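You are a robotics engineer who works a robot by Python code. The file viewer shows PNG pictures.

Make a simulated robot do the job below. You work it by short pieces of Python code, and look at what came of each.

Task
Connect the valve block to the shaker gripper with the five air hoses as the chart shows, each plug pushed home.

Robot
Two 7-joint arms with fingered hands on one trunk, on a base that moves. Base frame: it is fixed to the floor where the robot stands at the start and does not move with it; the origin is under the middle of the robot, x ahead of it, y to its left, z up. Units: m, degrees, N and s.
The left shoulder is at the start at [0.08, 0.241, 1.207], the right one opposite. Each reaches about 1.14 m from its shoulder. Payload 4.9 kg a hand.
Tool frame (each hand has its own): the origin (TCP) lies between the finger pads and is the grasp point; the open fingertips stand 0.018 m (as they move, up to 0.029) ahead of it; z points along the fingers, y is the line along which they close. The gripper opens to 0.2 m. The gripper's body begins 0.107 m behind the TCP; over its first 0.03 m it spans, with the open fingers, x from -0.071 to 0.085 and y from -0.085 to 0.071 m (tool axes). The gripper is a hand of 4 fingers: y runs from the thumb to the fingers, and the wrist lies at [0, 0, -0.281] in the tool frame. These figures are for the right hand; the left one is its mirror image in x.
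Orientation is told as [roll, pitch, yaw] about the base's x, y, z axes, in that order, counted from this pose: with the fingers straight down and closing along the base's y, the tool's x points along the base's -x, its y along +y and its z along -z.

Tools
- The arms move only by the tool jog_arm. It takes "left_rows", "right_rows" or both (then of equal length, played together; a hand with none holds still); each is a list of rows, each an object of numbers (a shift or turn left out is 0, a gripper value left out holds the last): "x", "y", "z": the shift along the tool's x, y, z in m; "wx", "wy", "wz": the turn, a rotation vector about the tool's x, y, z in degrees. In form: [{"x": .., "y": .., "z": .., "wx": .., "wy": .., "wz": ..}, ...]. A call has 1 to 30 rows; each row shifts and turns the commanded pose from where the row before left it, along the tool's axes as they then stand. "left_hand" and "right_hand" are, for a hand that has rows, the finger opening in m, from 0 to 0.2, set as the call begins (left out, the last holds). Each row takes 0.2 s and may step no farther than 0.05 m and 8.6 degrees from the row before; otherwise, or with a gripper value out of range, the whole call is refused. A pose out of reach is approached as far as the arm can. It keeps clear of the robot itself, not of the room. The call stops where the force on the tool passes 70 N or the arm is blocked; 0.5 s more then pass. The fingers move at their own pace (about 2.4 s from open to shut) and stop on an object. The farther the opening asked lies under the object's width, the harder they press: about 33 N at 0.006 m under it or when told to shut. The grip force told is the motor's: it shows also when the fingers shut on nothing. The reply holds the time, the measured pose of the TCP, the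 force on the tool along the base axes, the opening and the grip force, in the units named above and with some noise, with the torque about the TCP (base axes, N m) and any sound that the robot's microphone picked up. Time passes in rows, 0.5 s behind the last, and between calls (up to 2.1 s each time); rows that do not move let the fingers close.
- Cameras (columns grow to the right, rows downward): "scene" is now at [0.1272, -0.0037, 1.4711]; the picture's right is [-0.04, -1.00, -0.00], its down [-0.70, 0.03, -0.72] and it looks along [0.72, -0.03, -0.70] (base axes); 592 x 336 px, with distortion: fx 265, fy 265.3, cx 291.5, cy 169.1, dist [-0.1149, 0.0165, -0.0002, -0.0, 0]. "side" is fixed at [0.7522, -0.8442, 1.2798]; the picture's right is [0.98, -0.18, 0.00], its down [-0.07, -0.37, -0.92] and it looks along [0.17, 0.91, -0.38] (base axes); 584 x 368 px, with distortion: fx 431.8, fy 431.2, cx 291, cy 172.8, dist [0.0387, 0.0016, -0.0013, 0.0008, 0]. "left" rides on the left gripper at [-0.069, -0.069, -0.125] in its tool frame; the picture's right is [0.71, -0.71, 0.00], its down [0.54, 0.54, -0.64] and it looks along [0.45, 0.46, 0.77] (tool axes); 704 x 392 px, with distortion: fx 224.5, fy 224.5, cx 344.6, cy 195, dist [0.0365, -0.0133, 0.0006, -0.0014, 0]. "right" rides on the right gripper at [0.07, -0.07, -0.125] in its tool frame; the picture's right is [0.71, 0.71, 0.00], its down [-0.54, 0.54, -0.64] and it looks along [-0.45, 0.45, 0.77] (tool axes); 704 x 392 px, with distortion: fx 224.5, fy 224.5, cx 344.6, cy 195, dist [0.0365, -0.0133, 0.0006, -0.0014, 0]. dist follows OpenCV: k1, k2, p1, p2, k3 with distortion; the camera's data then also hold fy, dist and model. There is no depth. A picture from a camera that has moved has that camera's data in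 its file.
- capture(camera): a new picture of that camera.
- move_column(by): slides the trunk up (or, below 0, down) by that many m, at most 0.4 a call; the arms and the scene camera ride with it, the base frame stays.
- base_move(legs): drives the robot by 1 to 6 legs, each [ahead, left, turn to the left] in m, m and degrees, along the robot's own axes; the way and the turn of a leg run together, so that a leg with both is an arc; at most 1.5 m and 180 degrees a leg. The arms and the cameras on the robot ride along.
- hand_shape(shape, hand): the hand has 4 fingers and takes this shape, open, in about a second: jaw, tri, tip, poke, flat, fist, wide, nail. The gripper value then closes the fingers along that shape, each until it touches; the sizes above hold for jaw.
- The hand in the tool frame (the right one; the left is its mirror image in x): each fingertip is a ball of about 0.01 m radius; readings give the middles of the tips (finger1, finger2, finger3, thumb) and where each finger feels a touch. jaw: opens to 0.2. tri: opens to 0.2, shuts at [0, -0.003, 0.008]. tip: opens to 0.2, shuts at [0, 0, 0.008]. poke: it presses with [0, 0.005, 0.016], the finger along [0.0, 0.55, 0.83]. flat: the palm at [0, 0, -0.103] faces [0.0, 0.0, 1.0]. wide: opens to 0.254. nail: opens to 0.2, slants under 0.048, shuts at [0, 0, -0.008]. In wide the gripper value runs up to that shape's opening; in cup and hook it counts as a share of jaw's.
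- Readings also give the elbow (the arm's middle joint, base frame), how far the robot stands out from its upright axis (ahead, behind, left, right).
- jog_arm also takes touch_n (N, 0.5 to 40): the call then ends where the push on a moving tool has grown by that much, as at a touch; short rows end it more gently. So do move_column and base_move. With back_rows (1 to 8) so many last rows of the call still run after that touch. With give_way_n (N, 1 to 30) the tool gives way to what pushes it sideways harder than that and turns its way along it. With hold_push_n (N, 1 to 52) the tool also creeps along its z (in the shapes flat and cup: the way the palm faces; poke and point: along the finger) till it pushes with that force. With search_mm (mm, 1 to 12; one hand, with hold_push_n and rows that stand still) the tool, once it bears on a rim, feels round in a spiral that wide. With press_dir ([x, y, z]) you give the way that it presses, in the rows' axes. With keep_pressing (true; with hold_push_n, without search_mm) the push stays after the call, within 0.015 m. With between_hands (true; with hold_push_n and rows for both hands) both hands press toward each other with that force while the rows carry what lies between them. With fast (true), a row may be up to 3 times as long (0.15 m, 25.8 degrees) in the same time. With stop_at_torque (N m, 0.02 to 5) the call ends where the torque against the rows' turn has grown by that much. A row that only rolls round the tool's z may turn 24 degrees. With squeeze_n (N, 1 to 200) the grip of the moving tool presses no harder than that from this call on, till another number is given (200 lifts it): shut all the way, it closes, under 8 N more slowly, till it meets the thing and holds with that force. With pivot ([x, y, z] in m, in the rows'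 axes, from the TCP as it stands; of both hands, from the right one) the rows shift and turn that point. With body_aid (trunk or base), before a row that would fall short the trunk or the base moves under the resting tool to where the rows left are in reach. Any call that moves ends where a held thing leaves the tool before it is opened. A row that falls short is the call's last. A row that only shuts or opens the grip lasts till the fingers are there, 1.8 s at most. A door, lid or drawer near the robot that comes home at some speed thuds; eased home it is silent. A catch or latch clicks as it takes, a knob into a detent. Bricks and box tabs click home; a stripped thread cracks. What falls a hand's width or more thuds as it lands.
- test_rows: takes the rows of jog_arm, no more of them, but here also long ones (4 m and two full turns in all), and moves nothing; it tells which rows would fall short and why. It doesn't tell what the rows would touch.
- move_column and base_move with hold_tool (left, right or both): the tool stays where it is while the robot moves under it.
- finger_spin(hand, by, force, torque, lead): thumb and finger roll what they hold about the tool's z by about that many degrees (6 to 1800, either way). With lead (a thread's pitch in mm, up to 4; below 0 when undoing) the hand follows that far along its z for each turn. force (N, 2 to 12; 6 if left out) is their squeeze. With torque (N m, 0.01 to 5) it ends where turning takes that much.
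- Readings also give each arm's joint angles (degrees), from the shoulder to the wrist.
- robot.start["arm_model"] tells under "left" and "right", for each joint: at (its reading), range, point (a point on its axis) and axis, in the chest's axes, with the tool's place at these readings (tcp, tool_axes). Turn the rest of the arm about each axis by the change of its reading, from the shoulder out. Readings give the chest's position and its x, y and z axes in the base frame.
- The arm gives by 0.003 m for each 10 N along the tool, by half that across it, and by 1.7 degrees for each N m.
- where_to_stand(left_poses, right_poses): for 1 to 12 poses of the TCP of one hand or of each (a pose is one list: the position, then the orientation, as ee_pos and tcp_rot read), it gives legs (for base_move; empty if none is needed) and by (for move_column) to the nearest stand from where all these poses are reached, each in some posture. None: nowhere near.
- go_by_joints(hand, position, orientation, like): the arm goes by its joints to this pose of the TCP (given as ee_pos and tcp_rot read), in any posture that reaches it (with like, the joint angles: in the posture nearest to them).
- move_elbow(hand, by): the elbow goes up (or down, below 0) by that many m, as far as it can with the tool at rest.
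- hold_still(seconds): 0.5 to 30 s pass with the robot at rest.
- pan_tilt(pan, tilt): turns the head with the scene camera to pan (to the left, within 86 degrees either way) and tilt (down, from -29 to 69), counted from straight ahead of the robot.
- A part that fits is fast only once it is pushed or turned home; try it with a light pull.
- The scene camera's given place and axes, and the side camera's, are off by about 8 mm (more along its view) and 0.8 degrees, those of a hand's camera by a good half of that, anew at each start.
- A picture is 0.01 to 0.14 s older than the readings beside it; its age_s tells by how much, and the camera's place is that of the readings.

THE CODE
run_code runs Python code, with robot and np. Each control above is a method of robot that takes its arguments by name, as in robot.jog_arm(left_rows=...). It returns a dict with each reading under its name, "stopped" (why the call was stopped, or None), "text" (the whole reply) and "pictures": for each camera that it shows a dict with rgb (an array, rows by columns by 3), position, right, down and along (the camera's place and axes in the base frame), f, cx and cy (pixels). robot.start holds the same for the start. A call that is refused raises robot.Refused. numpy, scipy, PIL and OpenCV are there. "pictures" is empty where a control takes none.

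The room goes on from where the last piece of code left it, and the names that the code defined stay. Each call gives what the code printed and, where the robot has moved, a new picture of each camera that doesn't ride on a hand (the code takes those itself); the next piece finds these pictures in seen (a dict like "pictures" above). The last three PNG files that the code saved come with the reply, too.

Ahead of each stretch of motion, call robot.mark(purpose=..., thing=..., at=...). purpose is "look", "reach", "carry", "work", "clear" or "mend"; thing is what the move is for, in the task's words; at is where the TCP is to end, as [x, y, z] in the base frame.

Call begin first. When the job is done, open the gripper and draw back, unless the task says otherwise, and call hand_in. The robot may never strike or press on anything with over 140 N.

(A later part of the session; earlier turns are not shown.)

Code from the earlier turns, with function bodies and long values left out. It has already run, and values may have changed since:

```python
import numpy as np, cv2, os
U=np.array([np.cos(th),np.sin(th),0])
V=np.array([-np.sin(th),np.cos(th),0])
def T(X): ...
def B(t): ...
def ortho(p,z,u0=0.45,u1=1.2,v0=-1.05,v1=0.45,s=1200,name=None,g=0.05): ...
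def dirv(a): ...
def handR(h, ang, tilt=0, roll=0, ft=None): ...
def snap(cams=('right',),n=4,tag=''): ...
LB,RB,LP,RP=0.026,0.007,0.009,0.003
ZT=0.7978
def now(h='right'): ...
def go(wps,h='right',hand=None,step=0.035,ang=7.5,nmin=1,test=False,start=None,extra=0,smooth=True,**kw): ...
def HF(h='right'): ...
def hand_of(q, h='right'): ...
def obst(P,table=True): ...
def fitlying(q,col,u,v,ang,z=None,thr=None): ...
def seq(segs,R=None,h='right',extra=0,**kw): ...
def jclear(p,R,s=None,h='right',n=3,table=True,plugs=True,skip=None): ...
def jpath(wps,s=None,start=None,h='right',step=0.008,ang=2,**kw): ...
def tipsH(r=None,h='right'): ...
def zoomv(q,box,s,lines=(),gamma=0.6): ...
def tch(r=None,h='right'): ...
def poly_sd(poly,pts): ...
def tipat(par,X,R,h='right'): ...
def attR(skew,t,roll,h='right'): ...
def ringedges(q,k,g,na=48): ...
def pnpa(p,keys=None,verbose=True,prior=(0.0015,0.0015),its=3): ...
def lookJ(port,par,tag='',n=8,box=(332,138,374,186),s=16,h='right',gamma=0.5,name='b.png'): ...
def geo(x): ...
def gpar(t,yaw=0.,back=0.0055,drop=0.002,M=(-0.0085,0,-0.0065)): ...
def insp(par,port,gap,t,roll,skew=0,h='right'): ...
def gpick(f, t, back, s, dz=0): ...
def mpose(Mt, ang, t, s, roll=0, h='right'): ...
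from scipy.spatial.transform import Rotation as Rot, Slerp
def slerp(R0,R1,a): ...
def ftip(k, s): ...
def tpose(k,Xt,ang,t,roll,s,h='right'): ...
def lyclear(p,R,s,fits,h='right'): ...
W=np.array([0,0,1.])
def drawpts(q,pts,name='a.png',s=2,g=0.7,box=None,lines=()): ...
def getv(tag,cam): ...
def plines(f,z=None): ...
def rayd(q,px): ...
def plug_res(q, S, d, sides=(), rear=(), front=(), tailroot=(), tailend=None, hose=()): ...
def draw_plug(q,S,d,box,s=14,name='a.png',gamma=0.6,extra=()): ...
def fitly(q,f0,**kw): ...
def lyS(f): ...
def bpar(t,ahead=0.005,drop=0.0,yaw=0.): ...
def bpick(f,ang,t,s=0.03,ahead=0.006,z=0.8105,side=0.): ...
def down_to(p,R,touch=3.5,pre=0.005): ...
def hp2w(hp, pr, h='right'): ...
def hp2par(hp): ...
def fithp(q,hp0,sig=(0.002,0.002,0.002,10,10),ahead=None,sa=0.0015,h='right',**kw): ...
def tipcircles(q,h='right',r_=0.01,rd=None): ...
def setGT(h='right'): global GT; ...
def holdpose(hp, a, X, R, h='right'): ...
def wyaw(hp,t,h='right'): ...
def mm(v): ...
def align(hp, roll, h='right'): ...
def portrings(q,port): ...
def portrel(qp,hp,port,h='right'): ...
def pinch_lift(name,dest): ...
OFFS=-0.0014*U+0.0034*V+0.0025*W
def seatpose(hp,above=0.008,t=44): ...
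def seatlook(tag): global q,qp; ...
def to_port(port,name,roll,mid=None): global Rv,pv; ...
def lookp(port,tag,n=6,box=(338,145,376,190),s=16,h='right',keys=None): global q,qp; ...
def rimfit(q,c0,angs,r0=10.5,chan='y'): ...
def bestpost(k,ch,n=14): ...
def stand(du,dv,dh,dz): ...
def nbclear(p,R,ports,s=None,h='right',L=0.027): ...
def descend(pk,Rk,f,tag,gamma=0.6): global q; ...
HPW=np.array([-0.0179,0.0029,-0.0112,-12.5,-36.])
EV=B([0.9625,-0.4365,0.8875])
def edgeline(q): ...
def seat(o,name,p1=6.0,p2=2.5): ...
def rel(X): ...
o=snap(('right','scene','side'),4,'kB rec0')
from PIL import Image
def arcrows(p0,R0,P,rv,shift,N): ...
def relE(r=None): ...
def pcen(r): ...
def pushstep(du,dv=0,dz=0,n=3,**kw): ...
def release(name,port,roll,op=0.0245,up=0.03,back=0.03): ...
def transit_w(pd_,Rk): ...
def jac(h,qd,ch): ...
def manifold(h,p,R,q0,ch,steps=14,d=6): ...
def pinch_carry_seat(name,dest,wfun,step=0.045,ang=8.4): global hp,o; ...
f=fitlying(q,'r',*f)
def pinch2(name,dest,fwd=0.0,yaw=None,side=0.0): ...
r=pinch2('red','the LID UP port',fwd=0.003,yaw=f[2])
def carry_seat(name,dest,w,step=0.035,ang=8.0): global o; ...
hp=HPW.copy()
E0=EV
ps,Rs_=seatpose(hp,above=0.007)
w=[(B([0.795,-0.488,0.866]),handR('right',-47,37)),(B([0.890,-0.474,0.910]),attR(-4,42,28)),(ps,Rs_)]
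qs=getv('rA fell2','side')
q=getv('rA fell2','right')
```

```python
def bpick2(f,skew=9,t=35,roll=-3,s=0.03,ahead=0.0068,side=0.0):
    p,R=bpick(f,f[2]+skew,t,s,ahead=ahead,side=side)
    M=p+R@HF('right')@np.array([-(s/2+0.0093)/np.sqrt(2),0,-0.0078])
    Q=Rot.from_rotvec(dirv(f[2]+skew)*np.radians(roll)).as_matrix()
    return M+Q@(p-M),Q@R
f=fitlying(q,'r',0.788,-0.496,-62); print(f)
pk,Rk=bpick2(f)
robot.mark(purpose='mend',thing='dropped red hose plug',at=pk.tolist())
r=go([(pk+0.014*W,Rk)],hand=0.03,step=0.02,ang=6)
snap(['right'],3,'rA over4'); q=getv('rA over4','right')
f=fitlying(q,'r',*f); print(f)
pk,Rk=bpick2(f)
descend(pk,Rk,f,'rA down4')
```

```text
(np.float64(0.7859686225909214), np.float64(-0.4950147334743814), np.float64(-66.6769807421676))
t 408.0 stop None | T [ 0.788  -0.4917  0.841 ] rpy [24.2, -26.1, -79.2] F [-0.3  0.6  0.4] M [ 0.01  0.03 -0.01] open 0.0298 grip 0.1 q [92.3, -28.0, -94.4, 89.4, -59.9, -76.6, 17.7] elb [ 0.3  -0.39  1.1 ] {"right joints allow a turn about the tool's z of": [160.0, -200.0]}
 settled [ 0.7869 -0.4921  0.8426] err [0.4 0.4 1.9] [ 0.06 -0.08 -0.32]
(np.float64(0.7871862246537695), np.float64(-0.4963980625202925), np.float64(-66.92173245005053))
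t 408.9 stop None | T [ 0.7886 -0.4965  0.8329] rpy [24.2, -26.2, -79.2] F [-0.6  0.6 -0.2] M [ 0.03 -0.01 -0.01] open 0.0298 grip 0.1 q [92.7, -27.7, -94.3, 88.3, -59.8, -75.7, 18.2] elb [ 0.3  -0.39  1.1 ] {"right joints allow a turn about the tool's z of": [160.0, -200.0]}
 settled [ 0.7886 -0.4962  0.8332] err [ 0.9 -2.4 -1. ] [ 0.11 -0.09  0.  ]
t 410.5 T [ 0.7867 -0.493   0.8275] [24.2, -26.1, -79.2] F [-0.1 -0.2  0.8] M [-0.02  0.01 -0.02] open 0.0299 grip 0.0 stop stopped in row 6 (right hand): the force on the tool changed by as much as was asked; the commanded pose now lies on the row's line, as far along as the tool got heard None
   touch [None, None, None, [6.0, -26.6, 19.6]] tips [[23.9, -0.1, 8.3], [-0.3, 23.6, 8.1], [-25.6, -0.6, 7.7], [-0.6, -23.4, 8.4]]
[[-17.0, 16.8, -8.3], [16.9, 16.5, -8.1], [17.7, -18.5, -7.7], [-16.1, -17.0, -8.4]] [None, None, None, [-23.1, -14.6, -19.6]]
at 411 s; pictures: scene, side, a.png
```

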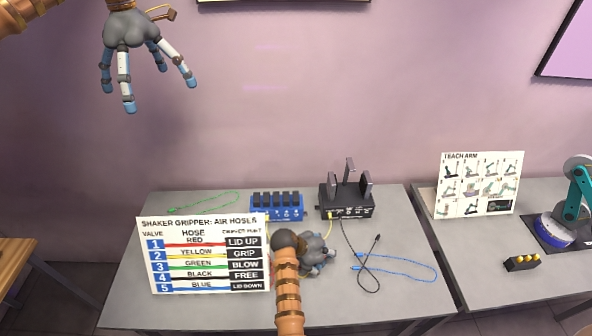

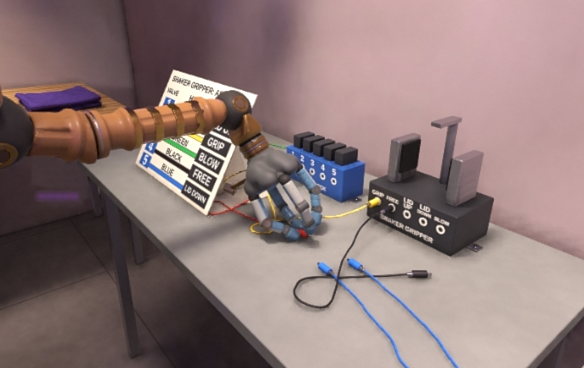

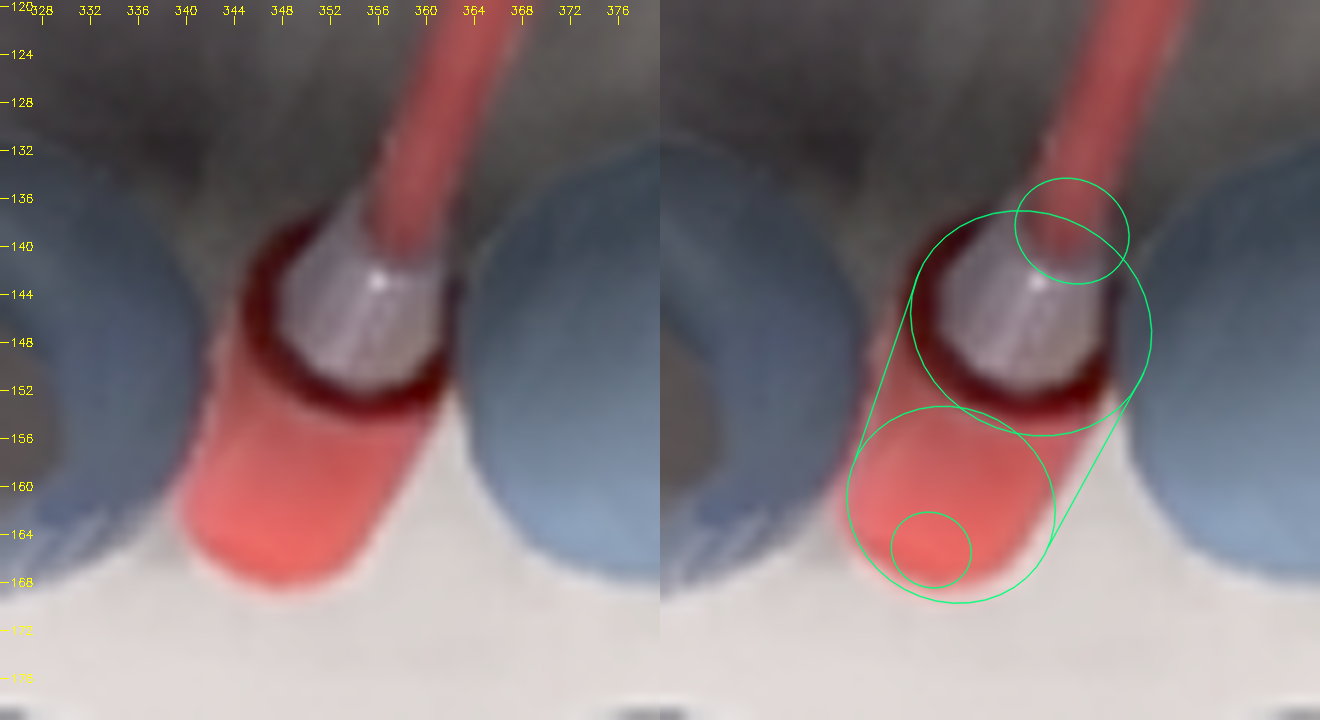

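```python
def heights(r):
    p,R=now('right'); out=[]
    for i in (0,3):
        c=r['right_touch'][i] if r.get('right_touch') else None
        m=np.array(r['right_fingertips'][i])
        out.append((round((p+R@m)[2]*1000-ZT*1000,1), None if c is None or isinstance(c,str) else round((p+R@np.array(c))[2]*1000-ZT*1000,1)))
    return np.array(out,dtype=object).tolist()
r=seq([((0,0,-2.5),1),((0,0,-5),2)],right_hand=0.0215,squeeze_n=14,extra=1)
print(np.round(tipsH(),1).tolist(),tch(),heights(r))
snap(['right'],2,'rA snug'); q=getv('rA snug','right')
Image.fromarray(np.hstack([zoomv(q,(326,125,382,181),12),zoomv(getv('rB pinched3','right'),(326,125,382,181),12)])).save('a.png')
```

```text
t 411.8 T [ 0.7863 -0.4928  0.8227] [24.1, -26.2, -79.1] F [-1.6  0.4  4.7] M [0.03 0.03 0.  ] open 0.025 grip 13.3 stop None heard None
   touch [[12.0, -0.7, 7.0], None, None, [5.5, -13.4, 7.5]] tips [[15.1, 3.9, 4.7], [0.2, 11.3, 2.1], [-10.8, -1.1, 1.1], [0.3, -16.4, 5.3]]
[[-7.9, 13.4, -4.7], [7.8, 8.1, -2.1], [6.9, -8.4, -1.1], [-11.8, -11.4, -5.3]] [[-9.0, 8.0, -7.0], None, None, [-13.4, -5.6, -7.5]] [[np.float64(16.3), np.float64(14.1)], [np.float64(14.9), np.float64(11.9)]]
at 412 s; pictures: scene, side, a.png
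```

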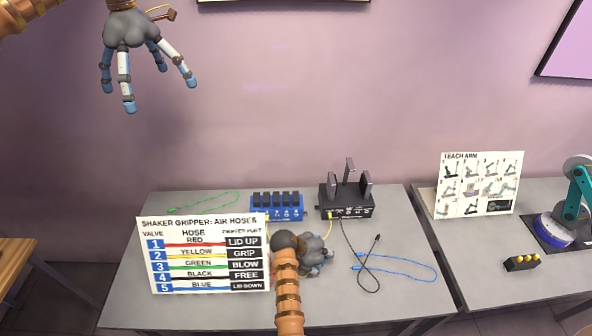

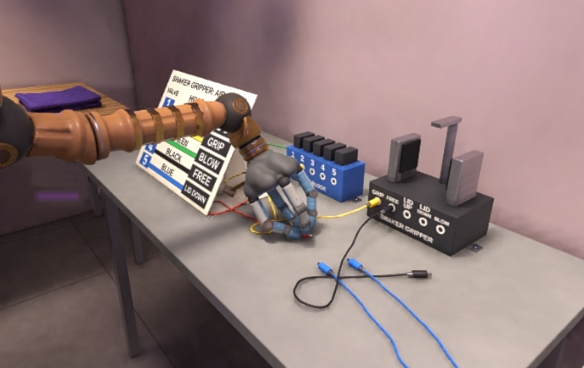

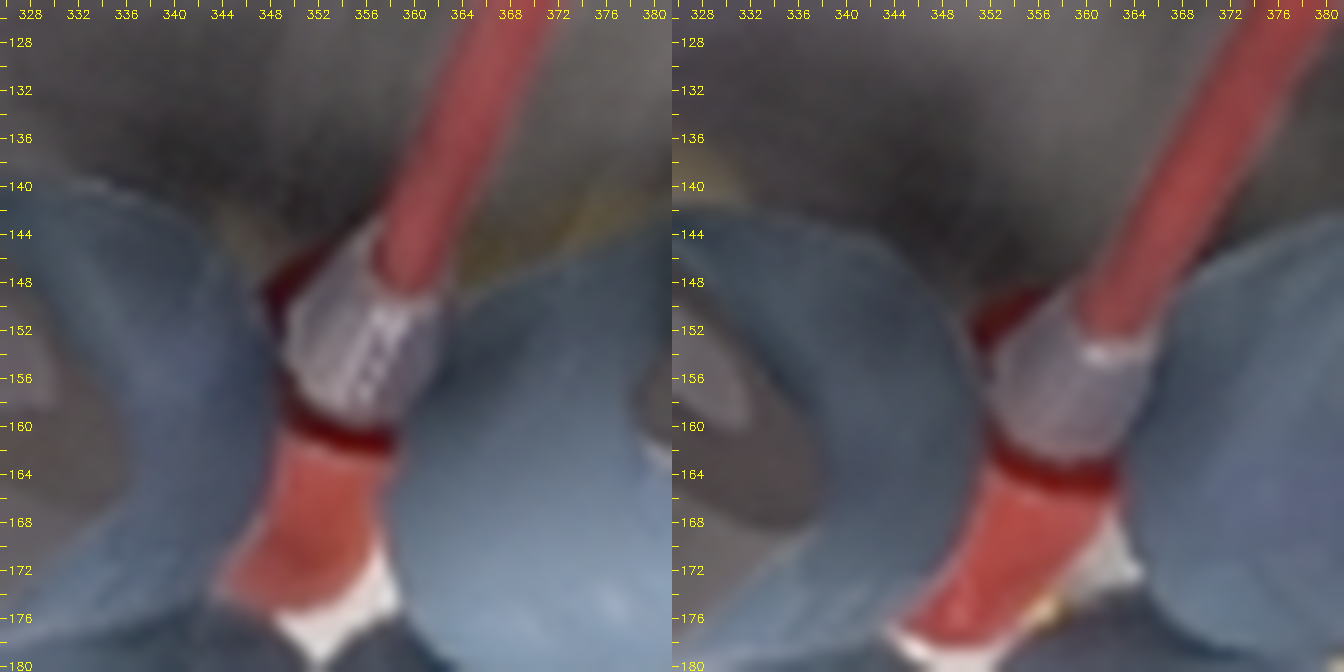

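```python
r=seq([((0,0,-4),3)],squeeze_n=3,extra=1)
print(np.round(tipsH(),1).tolist(),tch(),heights(r))
snap(['right'],2,'rA snug2'); q=getv('rA snug2','right')
Image.fromarray(np.hstack([zoomv(q,(326,125,382,181),12),zoomv(getv('rB pinched3','right'),(326,125,382,181),12)])).save('a.png')
```

```text
t 413.1 T [ 0.7873 -0.4931  0.8209] [24.2, -26.2, -79.1] F [-2.1 -0.7 15.6] M [0.06 0.11 0.02] open 0.0254 grip 3.4 stop None heard None
   touch [[13.6, -0.5, 6.8], None, None, [4.7, -12.8, 11.5]] tips [[15.2, 5.5, 3.4], [-0.1, 17.0, 6.1], [-17.3, 0.7, 5.3], [-0.4, -15.7, 4.5]]
[[-6.9, 14.6, -3.4], [12.1, 12.0, -6.1], [12.7, -11.7, -5.3], [-10.8, -11.4, -4.5]] [[-10.0, 9.3, -6.8], None, None, [-12.4, -5.7, -11.5]] [[np.float64(15.5), np.float64(11.2)], [np.float64(13.7), np.float64(6.8)]]
at 413 s; pictures: scene, side, a.png
```

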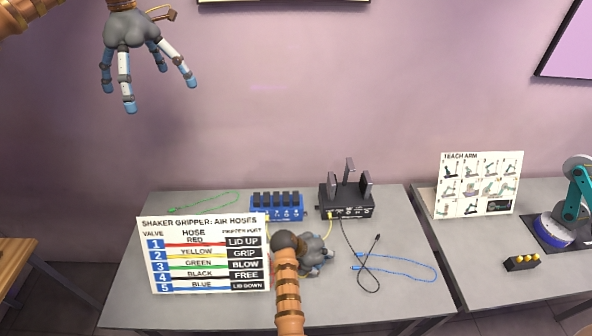

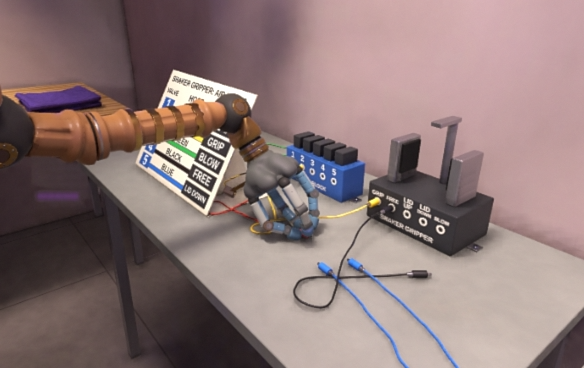

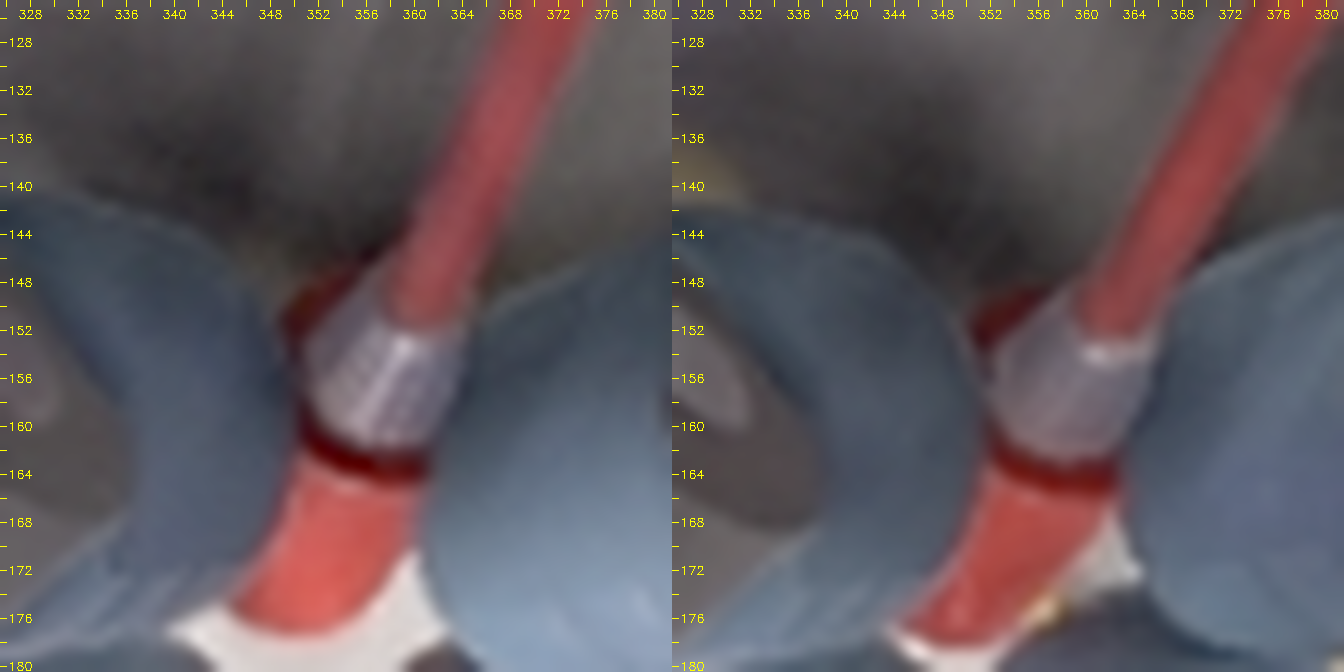

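```python
robot.mark(purpose='carry',thing='red hose plug to the LID UP port',at=(now('right')[0]+0.015*W).tolist())
r=seq([((0,0,0),1),((0,0,6),4),((0,0,10),3)],right_hand=0.016,squeeze_n=10)
print(np.round(tipsH(),1).tolist(),tch(),heights(r))
snap(['right'],4,'rA lifted5')
```

```text
t 415.5 T [ 0.7885 -0.4931  0.8322] [24.2, -26.1, -79.2] F [ 0.7 -1.1  0.7] M [-0.   -0.01  0.04] open 0.0179 grip 6.1 stop stopped in row 8 (right hand): the held thing left the tool; the commanded pose is now the measured one heard None
   touch [[8.2, -0.2, 10.3], None, None, [5.0, -14.8, 15.8]] tips [[12.8, -0.1, 4.8], [0.1, 13.4, 5.2], [-13.4, 0.0, 5.5], [-0.5, -15.2, 6.0]]
[[-9.1, 9.0, -4.8], [9.4, 9.5, -5.2], [9.5, -9.5, -5.5], [-10.4, -11.1, -6.0]] [[-5.9, 5.7, -10.3], None, None, [-14.0, -6.9, -15.8]] [[np.float64(24.4), np.float64(21.9)], [np.float64(23.7), np.float64(13.4)]]
at 416 s; pictures: scene, side
```

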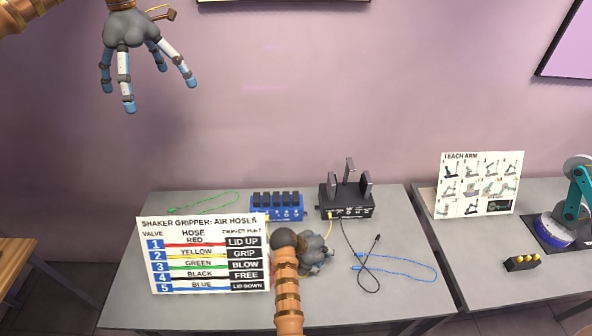

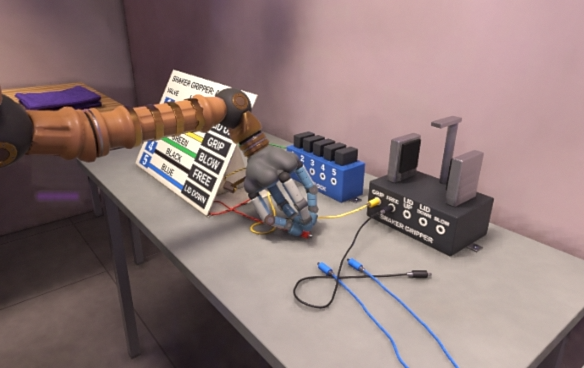

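```python
snap(['right'],4,'rA lifted6')
Image.fromarray(np.hstack([zoomv(getv(t_,'right'),(336,138,376,181),14) for t_ in ('rA lifted5','rA lifted6','rB lifted4')])).save('a.png')
c_=robot.capture(camera='right'); print(c_['text'][:200], c_.get('time_s'), c_.get('right_gripper_force'))
```

```text
taken None None
at 416 s; pictures: a.png
```

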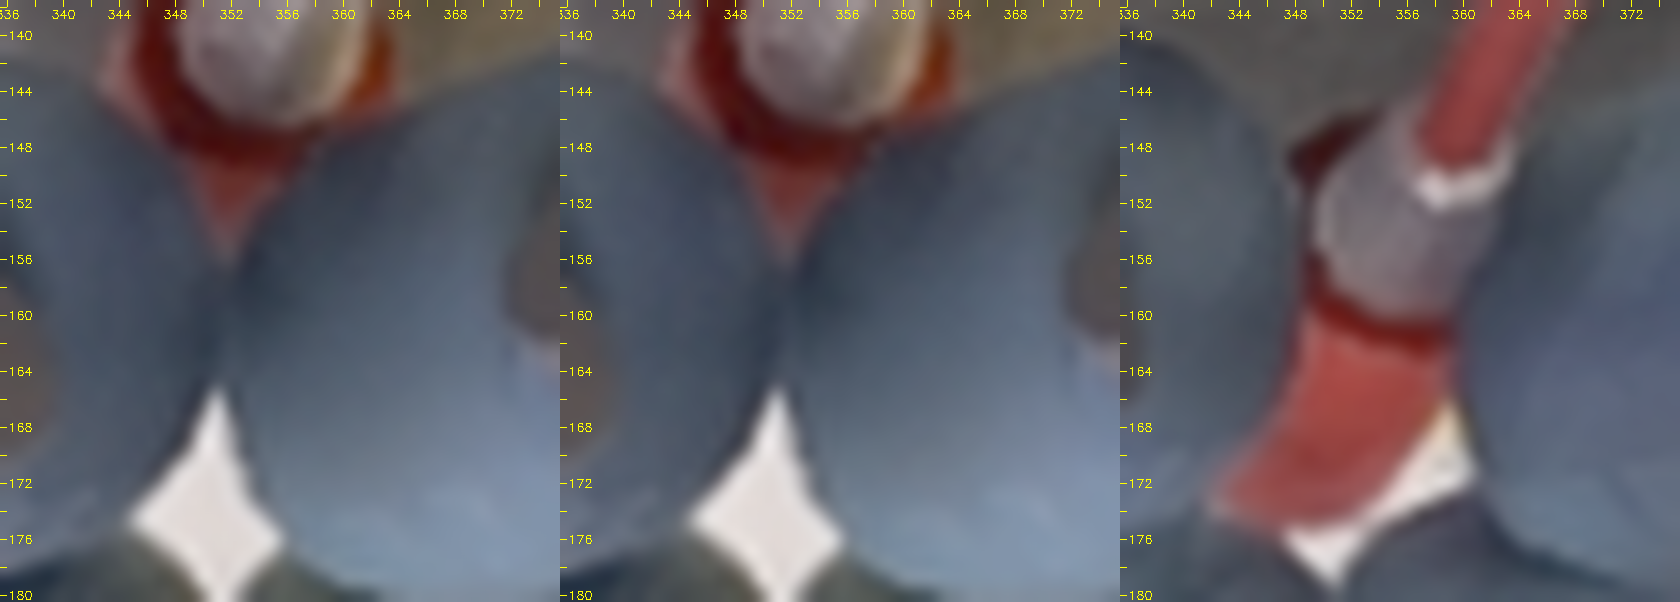

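```python
robot.mark(purpose='mend',thing='dropped red hose plug',at=(now('right')[0]-0.011*W).tolist())
r=seq([(mm(0.0025*dirv(f[2])+0.001*W),1),((0,0,-13.5),5)],right_hand=0.023,squeeze_n=14,extra=1)
print(np.round(tipsH(),1).tolist(),tch(),heights(r))
snap(['right'],2,'rA snug3'); q=getv('rA snug3','right')
Image.fromarray(np.hstack([zoomv(q,(326,125,382,181),12),zoomv(getv('rB pinched3','right'),(326,125,382,181),12)])).save('a.png')
```

```text
t 417.5 T [ 0.7889 -0.4934  0.8251] [24.1, -26.2, -79.1] F [-2.4  0.3 14.5] M [ 0.06  0.18 -0.02] open 0.0222 grip 0.1 stop None heard None
   touch [[22.1, -4.1, 12.1], None, None, [5.5, -18.0, 15.8]] tips [[19.7, 1.8, 7.8], [0.2, 20.5, 7.3], [-21.3, 0.8, 7.3], [-0.5, -18.7, 7.0]]
[[-12.7, 15.2, -7.8], [14.4, 14.6, -7.3], [15.6, -14.5, -7.3], [-12.9, -13.6, -7.0]] [[-18.5, 12.7, -12.1], None, None, [-16.6, -8.8, -15.8]] [[np.float64(13.9), np.float64(7.2)], [np.float64(16.0), np.float64(6.4)]]
at 417 s; pictures: scene, side, a.png
```

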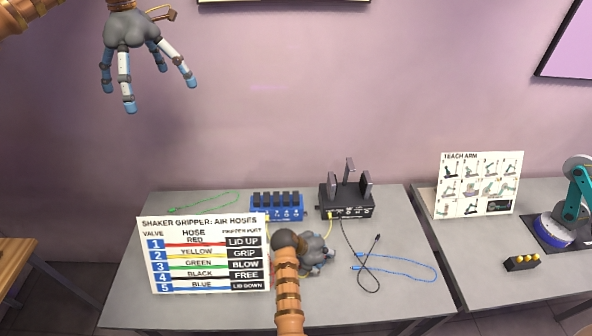

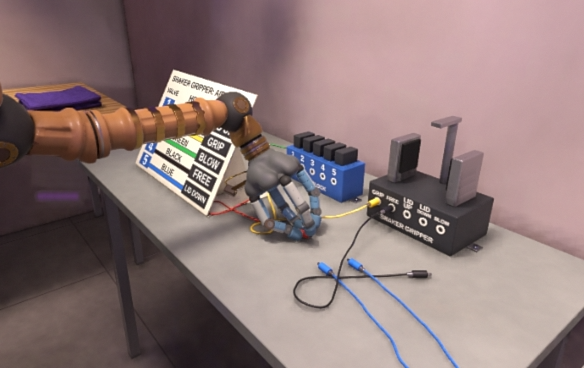

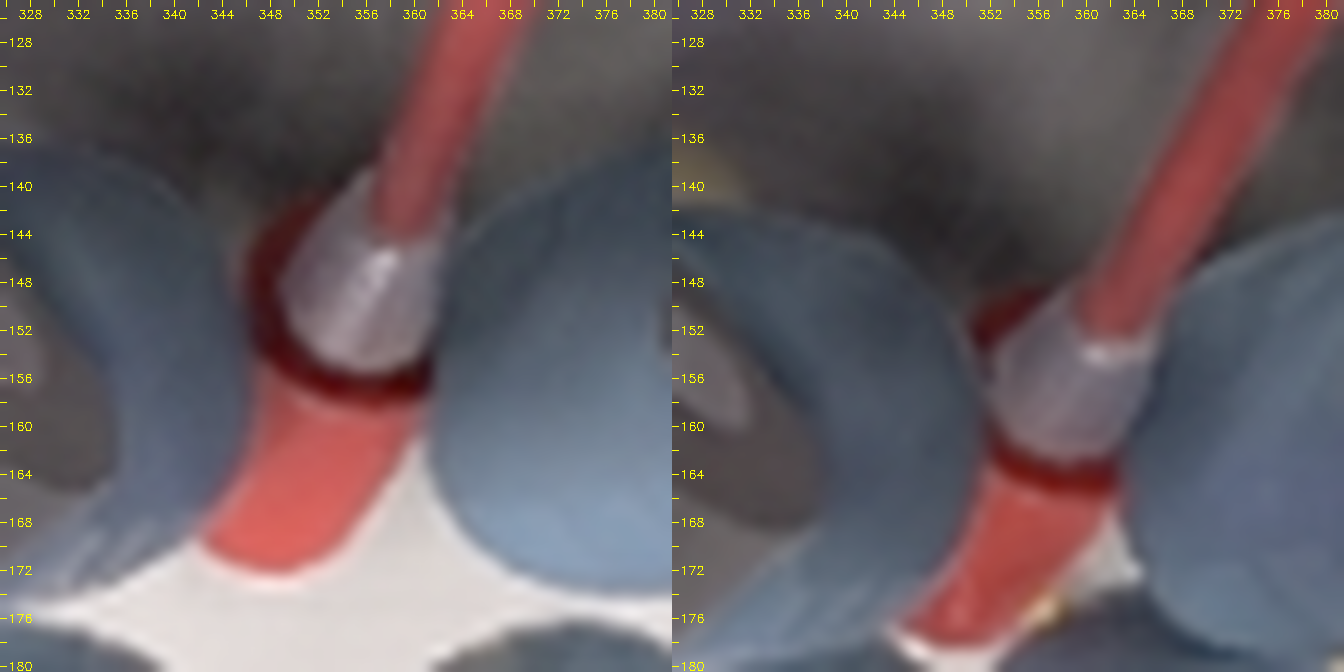

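```python
r=seq([((0,0,0),3)],right_hand=0.016,squeeze_n=14)
print(np.round(tipsH(),1).tolist(),tch(),heights(r))
snap(['right'],2,'rA snug4')
robot.mark(purpose='carry',thing='red hose plug to the LID UP port',at=(now('right')[0]+0.010*W).tolist())
r=seq([((0,0,4),2),((0,0,8),2)])
print(np.round(tipsH(),1).tolist(),tch(),heights(r))
snap(['right'],4,'rA lifted7')
Image.fromarray(np.hstack([zoomv(getv(t_,'right'),(336,138,376,181),14) for t_ in ('rA snug4','rA lifted7','rB lifted4')])).save('a.png')
```

```text
t 418.5 T [ 0.7899 -0.4957  0.8216] [24.2, -26.2, -79.2] F [-2.   0.5  9. ] M [ 0.02  0.04 -0.01] open 0.0219 grip 5.1 stop None heard None
   touch [[13.6, -0.6, 6.3], None, None, [4.8, -12.6, 10.4]] tips [[16.7, 4.3, 6.4], [0.7, 11.8, 4.3], [-12.2, -1.7, 4.2], [-0.4, -15.7, 5.3]]
[[-8.8, 14.8, -6.4], [7.8, 8.8, -4.3], [7.4, -9.8, -4.2], [-10.8, -11.4, -5.3]] [[-10.0, 9.2, -6.3], None, None, [-12.3, -5.5, -10.4]] [[np.float64(12.9), np.float64(12.5)], [np.float64(14.0), np.float64(8.6)]]
t 419.8 T [ 0.7903 -0.4958  0.8307] [24.2, -26.1, -79.2] F [-0.1 -0.5  0.1] M [-0.02 -0.02 -0.02] open 0.0211 grip 6.1 stop None heard None
   touch [[14.4, -2.0, 8.4], None, None, [5.0, -12.7, 8.9]] tips [[17.5, 3.9, 6.5], [1.0, 12.3, 3.2], [-12.2, -1.7, 4.2], [-0.4, -18.6, 6.5]]
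[[-9.6, 15.1, -6.5], [8.0, 9.4, -3.2], [7.4, -9.8, -4.2], [-12.9, -13.4, -6.5]] [[-11.6, 8.8, -8.4], None, None, [-12.5, -5.4, -8.9]] [[np.float64(21.5), np.float64(19.1)], [np.float64(21.1), np.float64(18.9)]]
at 420 s; pictures: scene, side, a.png
```

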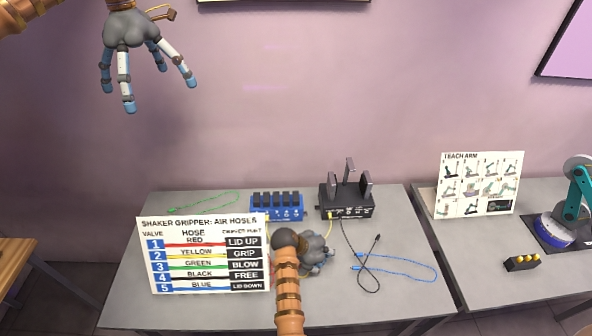

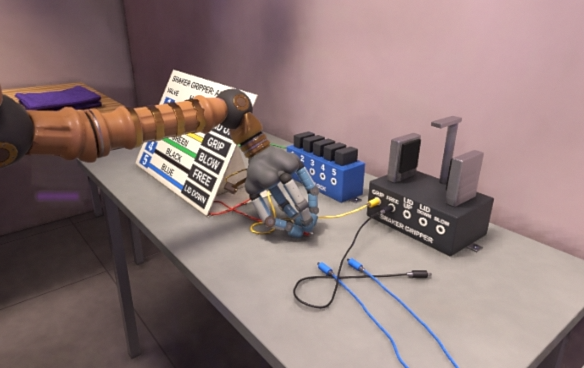

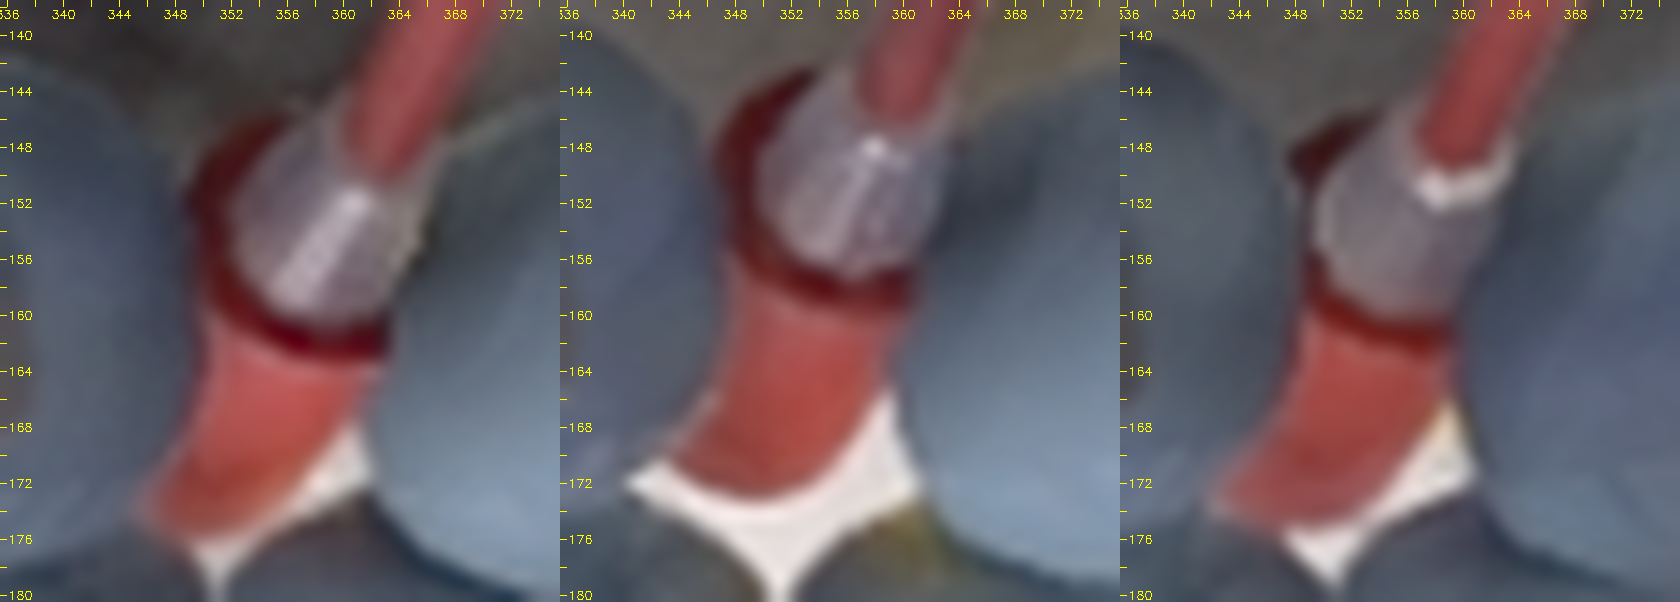

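```python
snap(['right'],4,'rA lifted8')
Image.fromarray(np.hstack([zoomv(getv(t_,'right'),(336,138,376,181),14) for t_ in ('rA lifted7','rA lifted8')])).save('a.png')
q=getv('rA lifted8','right'); setGT()
hp=fithp(q,HPW.copy(),sig=(0.004,0.002,0.003,10,10),rear=[(356,160.2),(351,158.6),(360,159.5),(346.8,150),(348.5,145),(352,142.6)],tailroot=[(349.5,151),(356,157.3),(351.5,155.5),(362.6,152)],tailend=(360.0,143.5),front=[(349.5,173.2),(345,172.2),(354,171.6),(357,168)])
draw_plug(q,*hp2w(hp,hand_of(q,'right')),(330,130,380,181),s=13,name='b.png')
```

```text
hp [-19.    2.8 -12.6 -12.5 -34.2] sd [1.1 0.1 2.  0.7 0.7] | pinch ahead of shoulder 3.1, axis below tip line 9.4 | world yaw -68.2 pitch 0.6 rms 0.18
at 420 s; pictures: a.png, b.png
```

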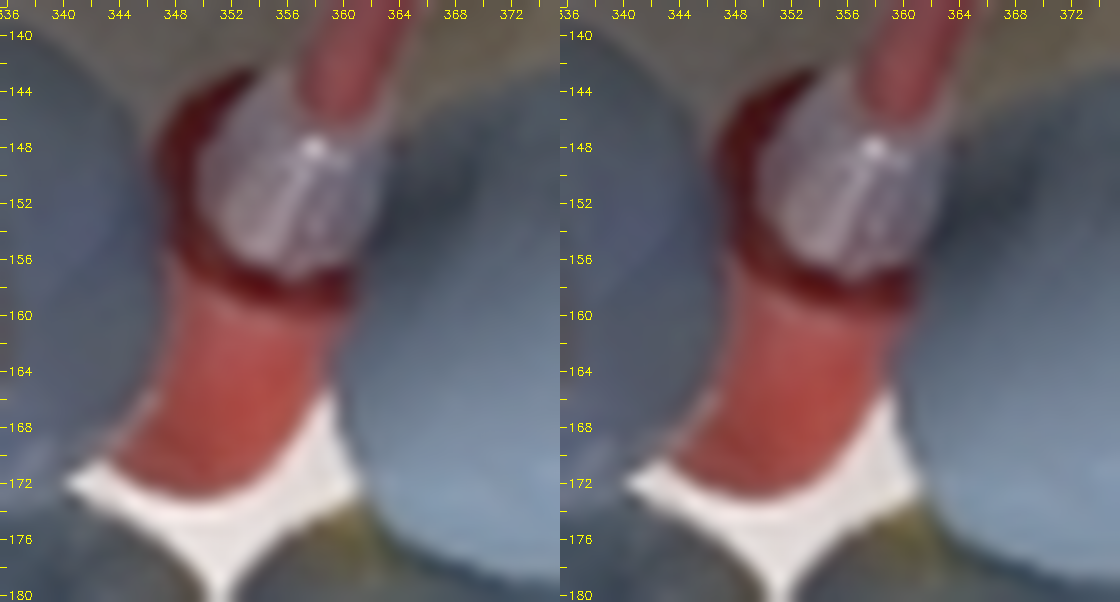

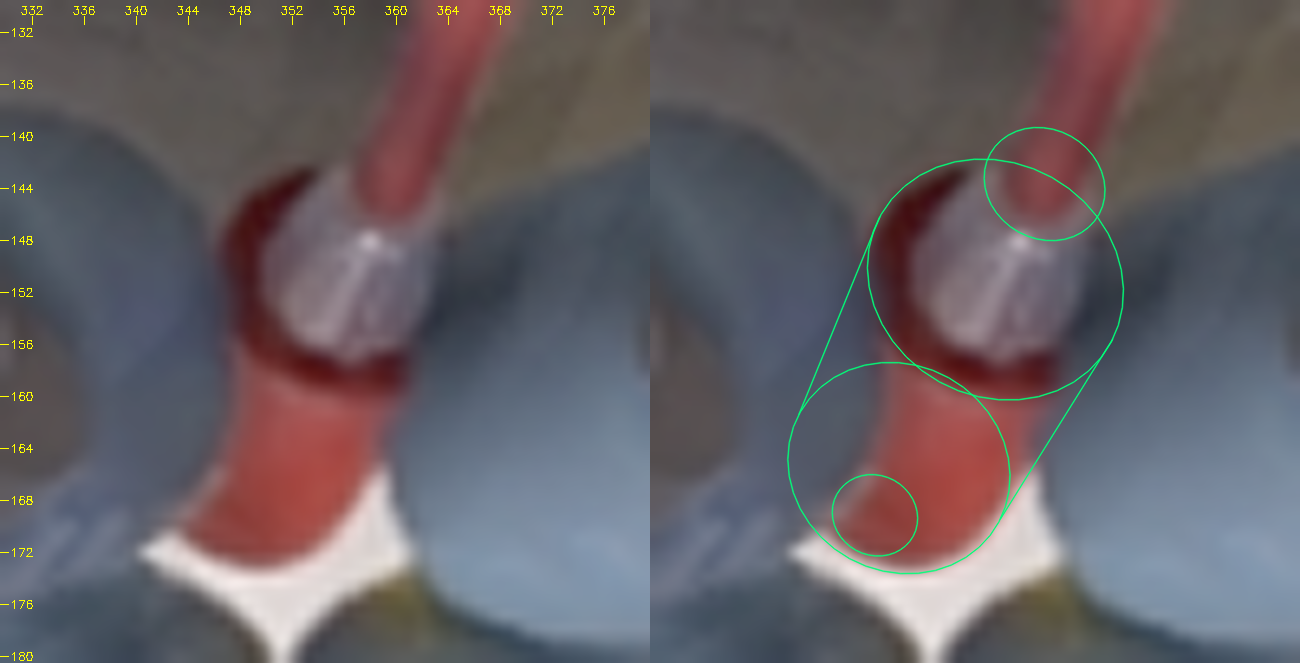

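```python
p1,R1=now('right'); S,d=hp2w(hp,(p1,R1)); Pp=S+0.005*d
Q=Rot.from_rotvec(W*np.radians(40)).as_matrix()
pn=Pp+Q@(p1-Pp)+0.012*U-0.003*V+0.003*W
r=go([(pn,Q@R1)],step=0.02,ang=7)
print(np.round(tipsH(),1).tolist(),tch())
snap(['right'],4,'rA lifted9')
Image.fromarray(np.hstack([zoomv(getv(t_,'right'),(336,138,376,181),14) for t_ in ('rA lifted7','rA lifted9')])).save('a.png')
```

```text
t 421.9 stop stopped in row 7 (right hand): the held thing left the tool; the commanded pose is now the measured one | T [ 0.8023 -0.4959  0.8359] rpy [24.2, -26.3, -39.4] F [0.3 0.3 0.1] M [-0.01  0.03  0.  ] open 0.0175 grip 11.1 q [62.0, -12.6, -72.0, 101.8, -30.4, -67.3, -17.2] elb [ 0.24 -0.51  1.05] {"right joints allow a turn about the tool's z of": [260.0, -160.0], 'stopped in row 7 (right hand)': 'the held thing left the tool; the commanded pose is now the measured one'}
 settled [ 0.8018 -0.4966  0.8364] err [ 1.2 -0.4  2.5] [-0.08  0.02 -0.13]
[[-8.5, 8.3, -5.6], [7.6, 7.7, -3.8], [7.6, -7.1, -4.0], [-9.2, -8.9, -4.9]] []
at 422 s; pictures: scene, side, a.png
```

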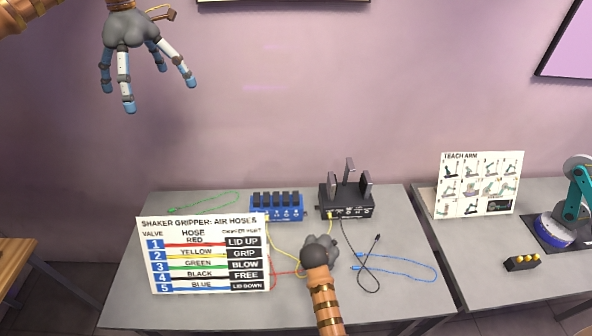

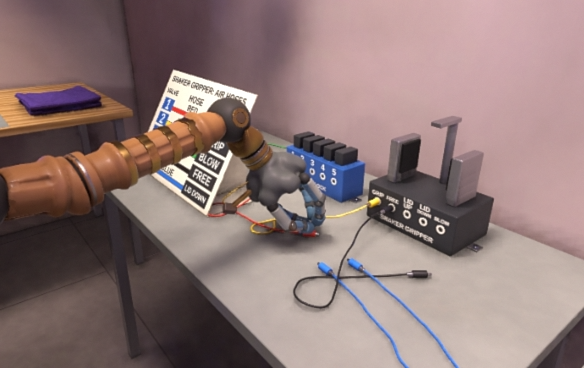

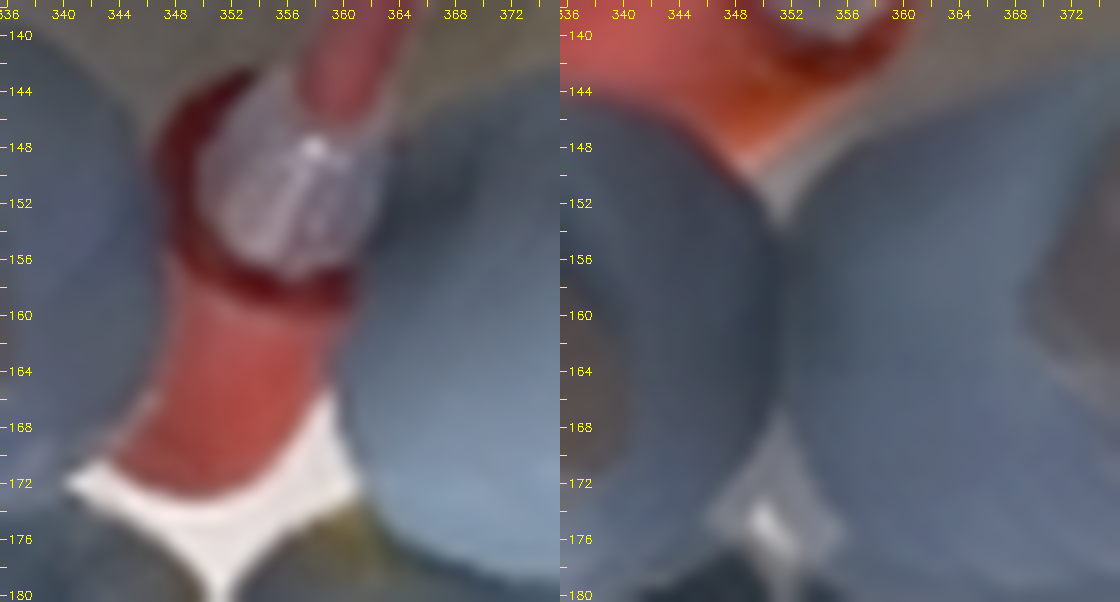

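```python
snap(('right','side'),4,'rA fell3'); q=getv('rA fell3','right'); qs=getv('rA fell3','side')
f=fitlying(q,'r',0.80,-0.499,-48); print(f, fitlying(qs,'r',0.80,-0.499,-48))
draw_plug(q,*lyS(f),(310,100,385,170),s=9)
ortho(qs,0.804,0.68,0.98,-0.62,-0.30,3000,'b.png')
```

```text
(np.float64(0.7911019151424795), np.float64(-0.49474960061263173), np.float64(-51.460955616038575)) (np.float64(0.7939587291039375), np.float64(-0.5113095341672478), np.float64(-40.42491734996892))
at 423 s; pictures: a.png, b.png
```

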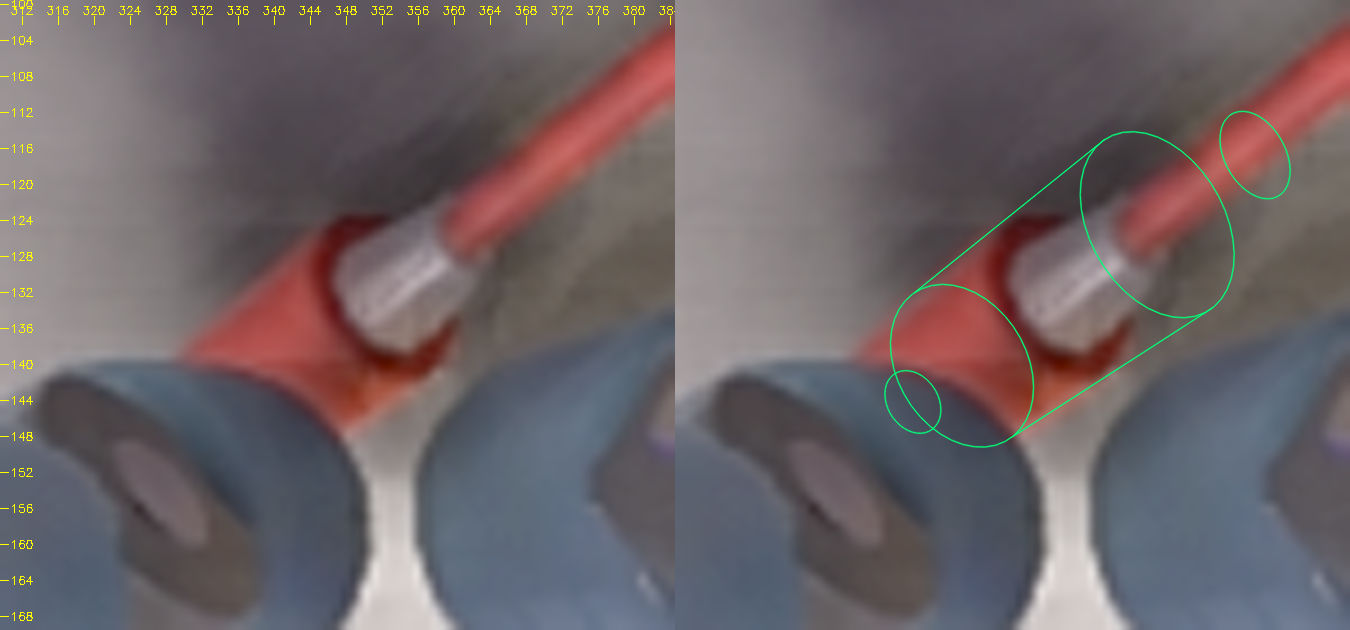

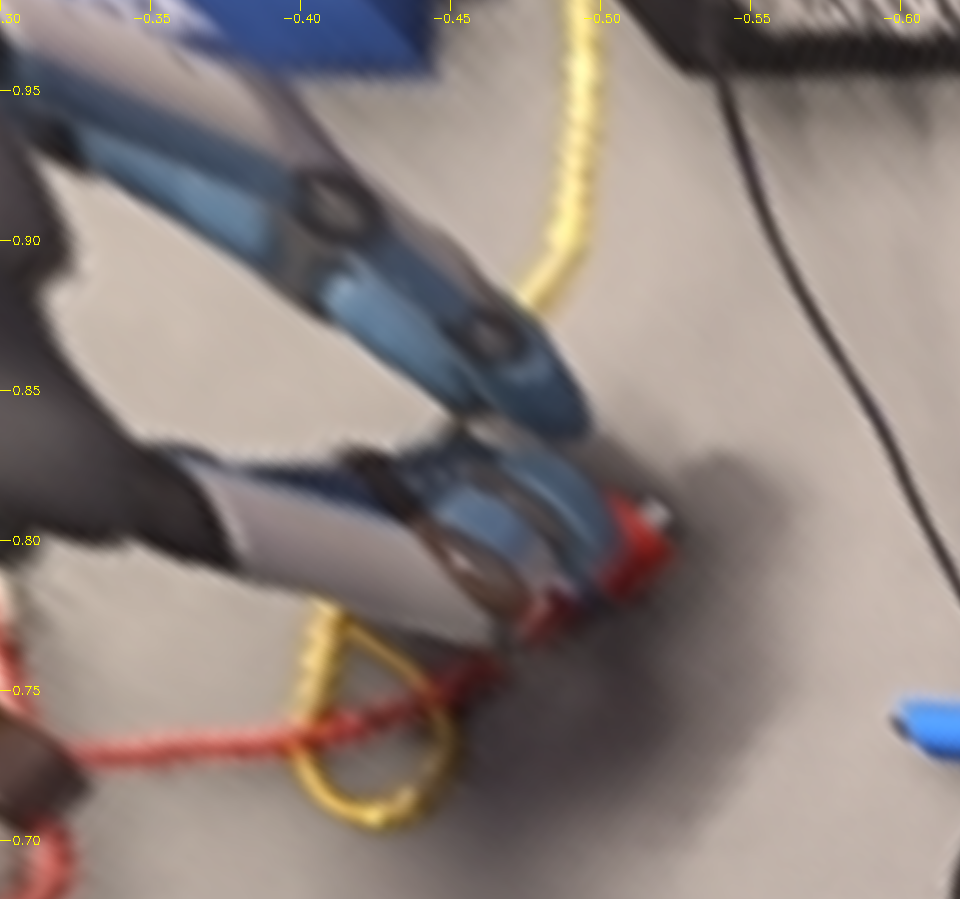

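```python
f=fitly(q,(0.798,-0.504,-50),rear=[(344.3,130),(346,125.5),(349,123.3),(347,138.2),(353,141.4),(358,139.7),(360.6,135)],sides=[(330,138.8),(338,131.5),(350,146),(355,142.8)])
print(f)
def poses2rows(p0,R0,poses):
    rows=[]; p,R=p0,R0
    for pn,Rn in poses:
        t=R.T@(pn-p); w=Rot.from_matrix(R.T@Rn).as_rotvec(degrees=True)
        rows.append(dict(x=float(t[0]),y=float(t[1]),z=float(t[2]),wx=float(w[0]),wy=float(w[1]),wz=float(w[2]))); p,R=pn,Rn
    return rows
def hop(pd_,Rd,N=6,roll=45,press=0.003,c1=None,c2=None,down=0.0115):
    Rs=attR(-wyaw(HPW,44)[0],44,roll); n_=-V*np.sin(np.radians(roll))+W*np.cos(np.radians(roll))
    pc,_=holdpose(HPW,0.004,E0+0.0085*U+OFFS+RB*n_,Rs)
    a=pd_+0.002*W; b=pc+0.011*n_
    c1=a+0.2*(b-a)*np.array([1,1,0])+0.055*W if c1 is None else c1
    c2=b-0.05*U+0.008*n_ if c2 is None else c2
    x=np.arange(1,N+1)/N; fr_=0.5-0.5*np.cos(np.pi*x); fr_=0.8*fr_+0.2*x
    P=[(pd_-(down-0.003)*W,Rd),(pd_-(down-0.0065)*W,Rd)]
    for s in fr_:
        P.append(((1-s)**3*a+3*s*(1-s)**2*c1+3*s*s*(1-s)*c2+s**3*b,slerp(Rd,Rs,float(np.clip(s*1.04-0.02,0,1)))))
    P.append((pc-press*n_,Rs))
    return P
def hopclear(P):
    best={}
    for i in range(2,len(P)):
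        for s in np.linspace(0,1,6)[1:]:
            p=P[i-1][0]+s*(P[i][0]-P[i-1][0]); R=slerp(P[i-1][1],P[i][1],s)
            c=list(jclear(p,R,None,n=6))
            if i<len(P)-1:
                S,d=hp2w(HPW,(p-OFFS,R)); o_=obst(T(np.array([S+a_*d for a_ in (0,0.013,0.026,0.035)])),False)
                c+=[(round(float((v-np.array([RB,RB,RB,0.003])).min())*1000,1),'PLUG-'+k,'') for k,v in o_.items()]
            for d_,k,nm in c:
                if k not in best or d_<best[k][0]: best[k]=(d_,k,nm,round(i-1+s,1))
    return sorted(best.values())[:8]
pk,Rk=bpick2(f,skew=8,roll=0,ahead=0.0075); E0=EV
P=hop(pk,Rk); print(hopclear(P))
rows=poses2rows(pk-0.0115*W,Rk,P); print([(round(np.linalg.norm([x['x'],x['y'],x['z']])*1000),round(np.linalg.norm([x['wx'],x['wy'],x['wz']]),1)) for x in rows])
print([np.round(T(x[0]),3).tolist() for x in P])
draw_plug(q,*lyS(f),(310,100,385,170),s=9)
```

```text
fit [  0.7989  -0.5036 -48.7165] res [-0.23 -0.13 -0.57 -0.27 -0.35 -0.68 -0.18  0.34 -0.15 -0.74  0.07]
(np.float64(0.7989476023443686), np.float64(-0.5035571243485353), np.float64(-48.716499502571835))
[(2.6, 'table', 'LR2', np.float64(1.2)), (4.9, 'valve', 'LR2', np.float64(8.0)), (6.2, 'sol5', 'LL2', np.float64(8.0)), (10.5, 'PLUG-valve', '', np.float64(7.0)), (10.5, 'jawL', 'UR0', np.float64(7.0)), (16.9, 'base', 'UR1', np.float64(8.0)), (23.0, 'PLUG-sol5', '', np.float64(7.0)), (26.0, 'padL', 'UR0', np.float64(7.0))]
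[(3, np.float64(0.0)), (3, np.float64(0.0)), (23, np.float64(4.6)), (38, np.float64(12.3)), (52, np.float64(16.0)), (50, np.float64(16.0)), (34, np.float64(12.3)), (14, np.float64(4.6)), (14, np.float64(0.0))]
[[0.799, -0.502, 0.818], [0.799, -0.502, 0.822], [0.809, -0.5, 0.843], [0.836, -0.492, 0.869], [0.879, -0.481, 0.895], [0.925, -0.47, 0.911], [0.957, -0.463, 0.916], [0.971, -0.461, 0.915], [0.971, -0.451, 0.906]]
at 423 s; pictures: a.png
```

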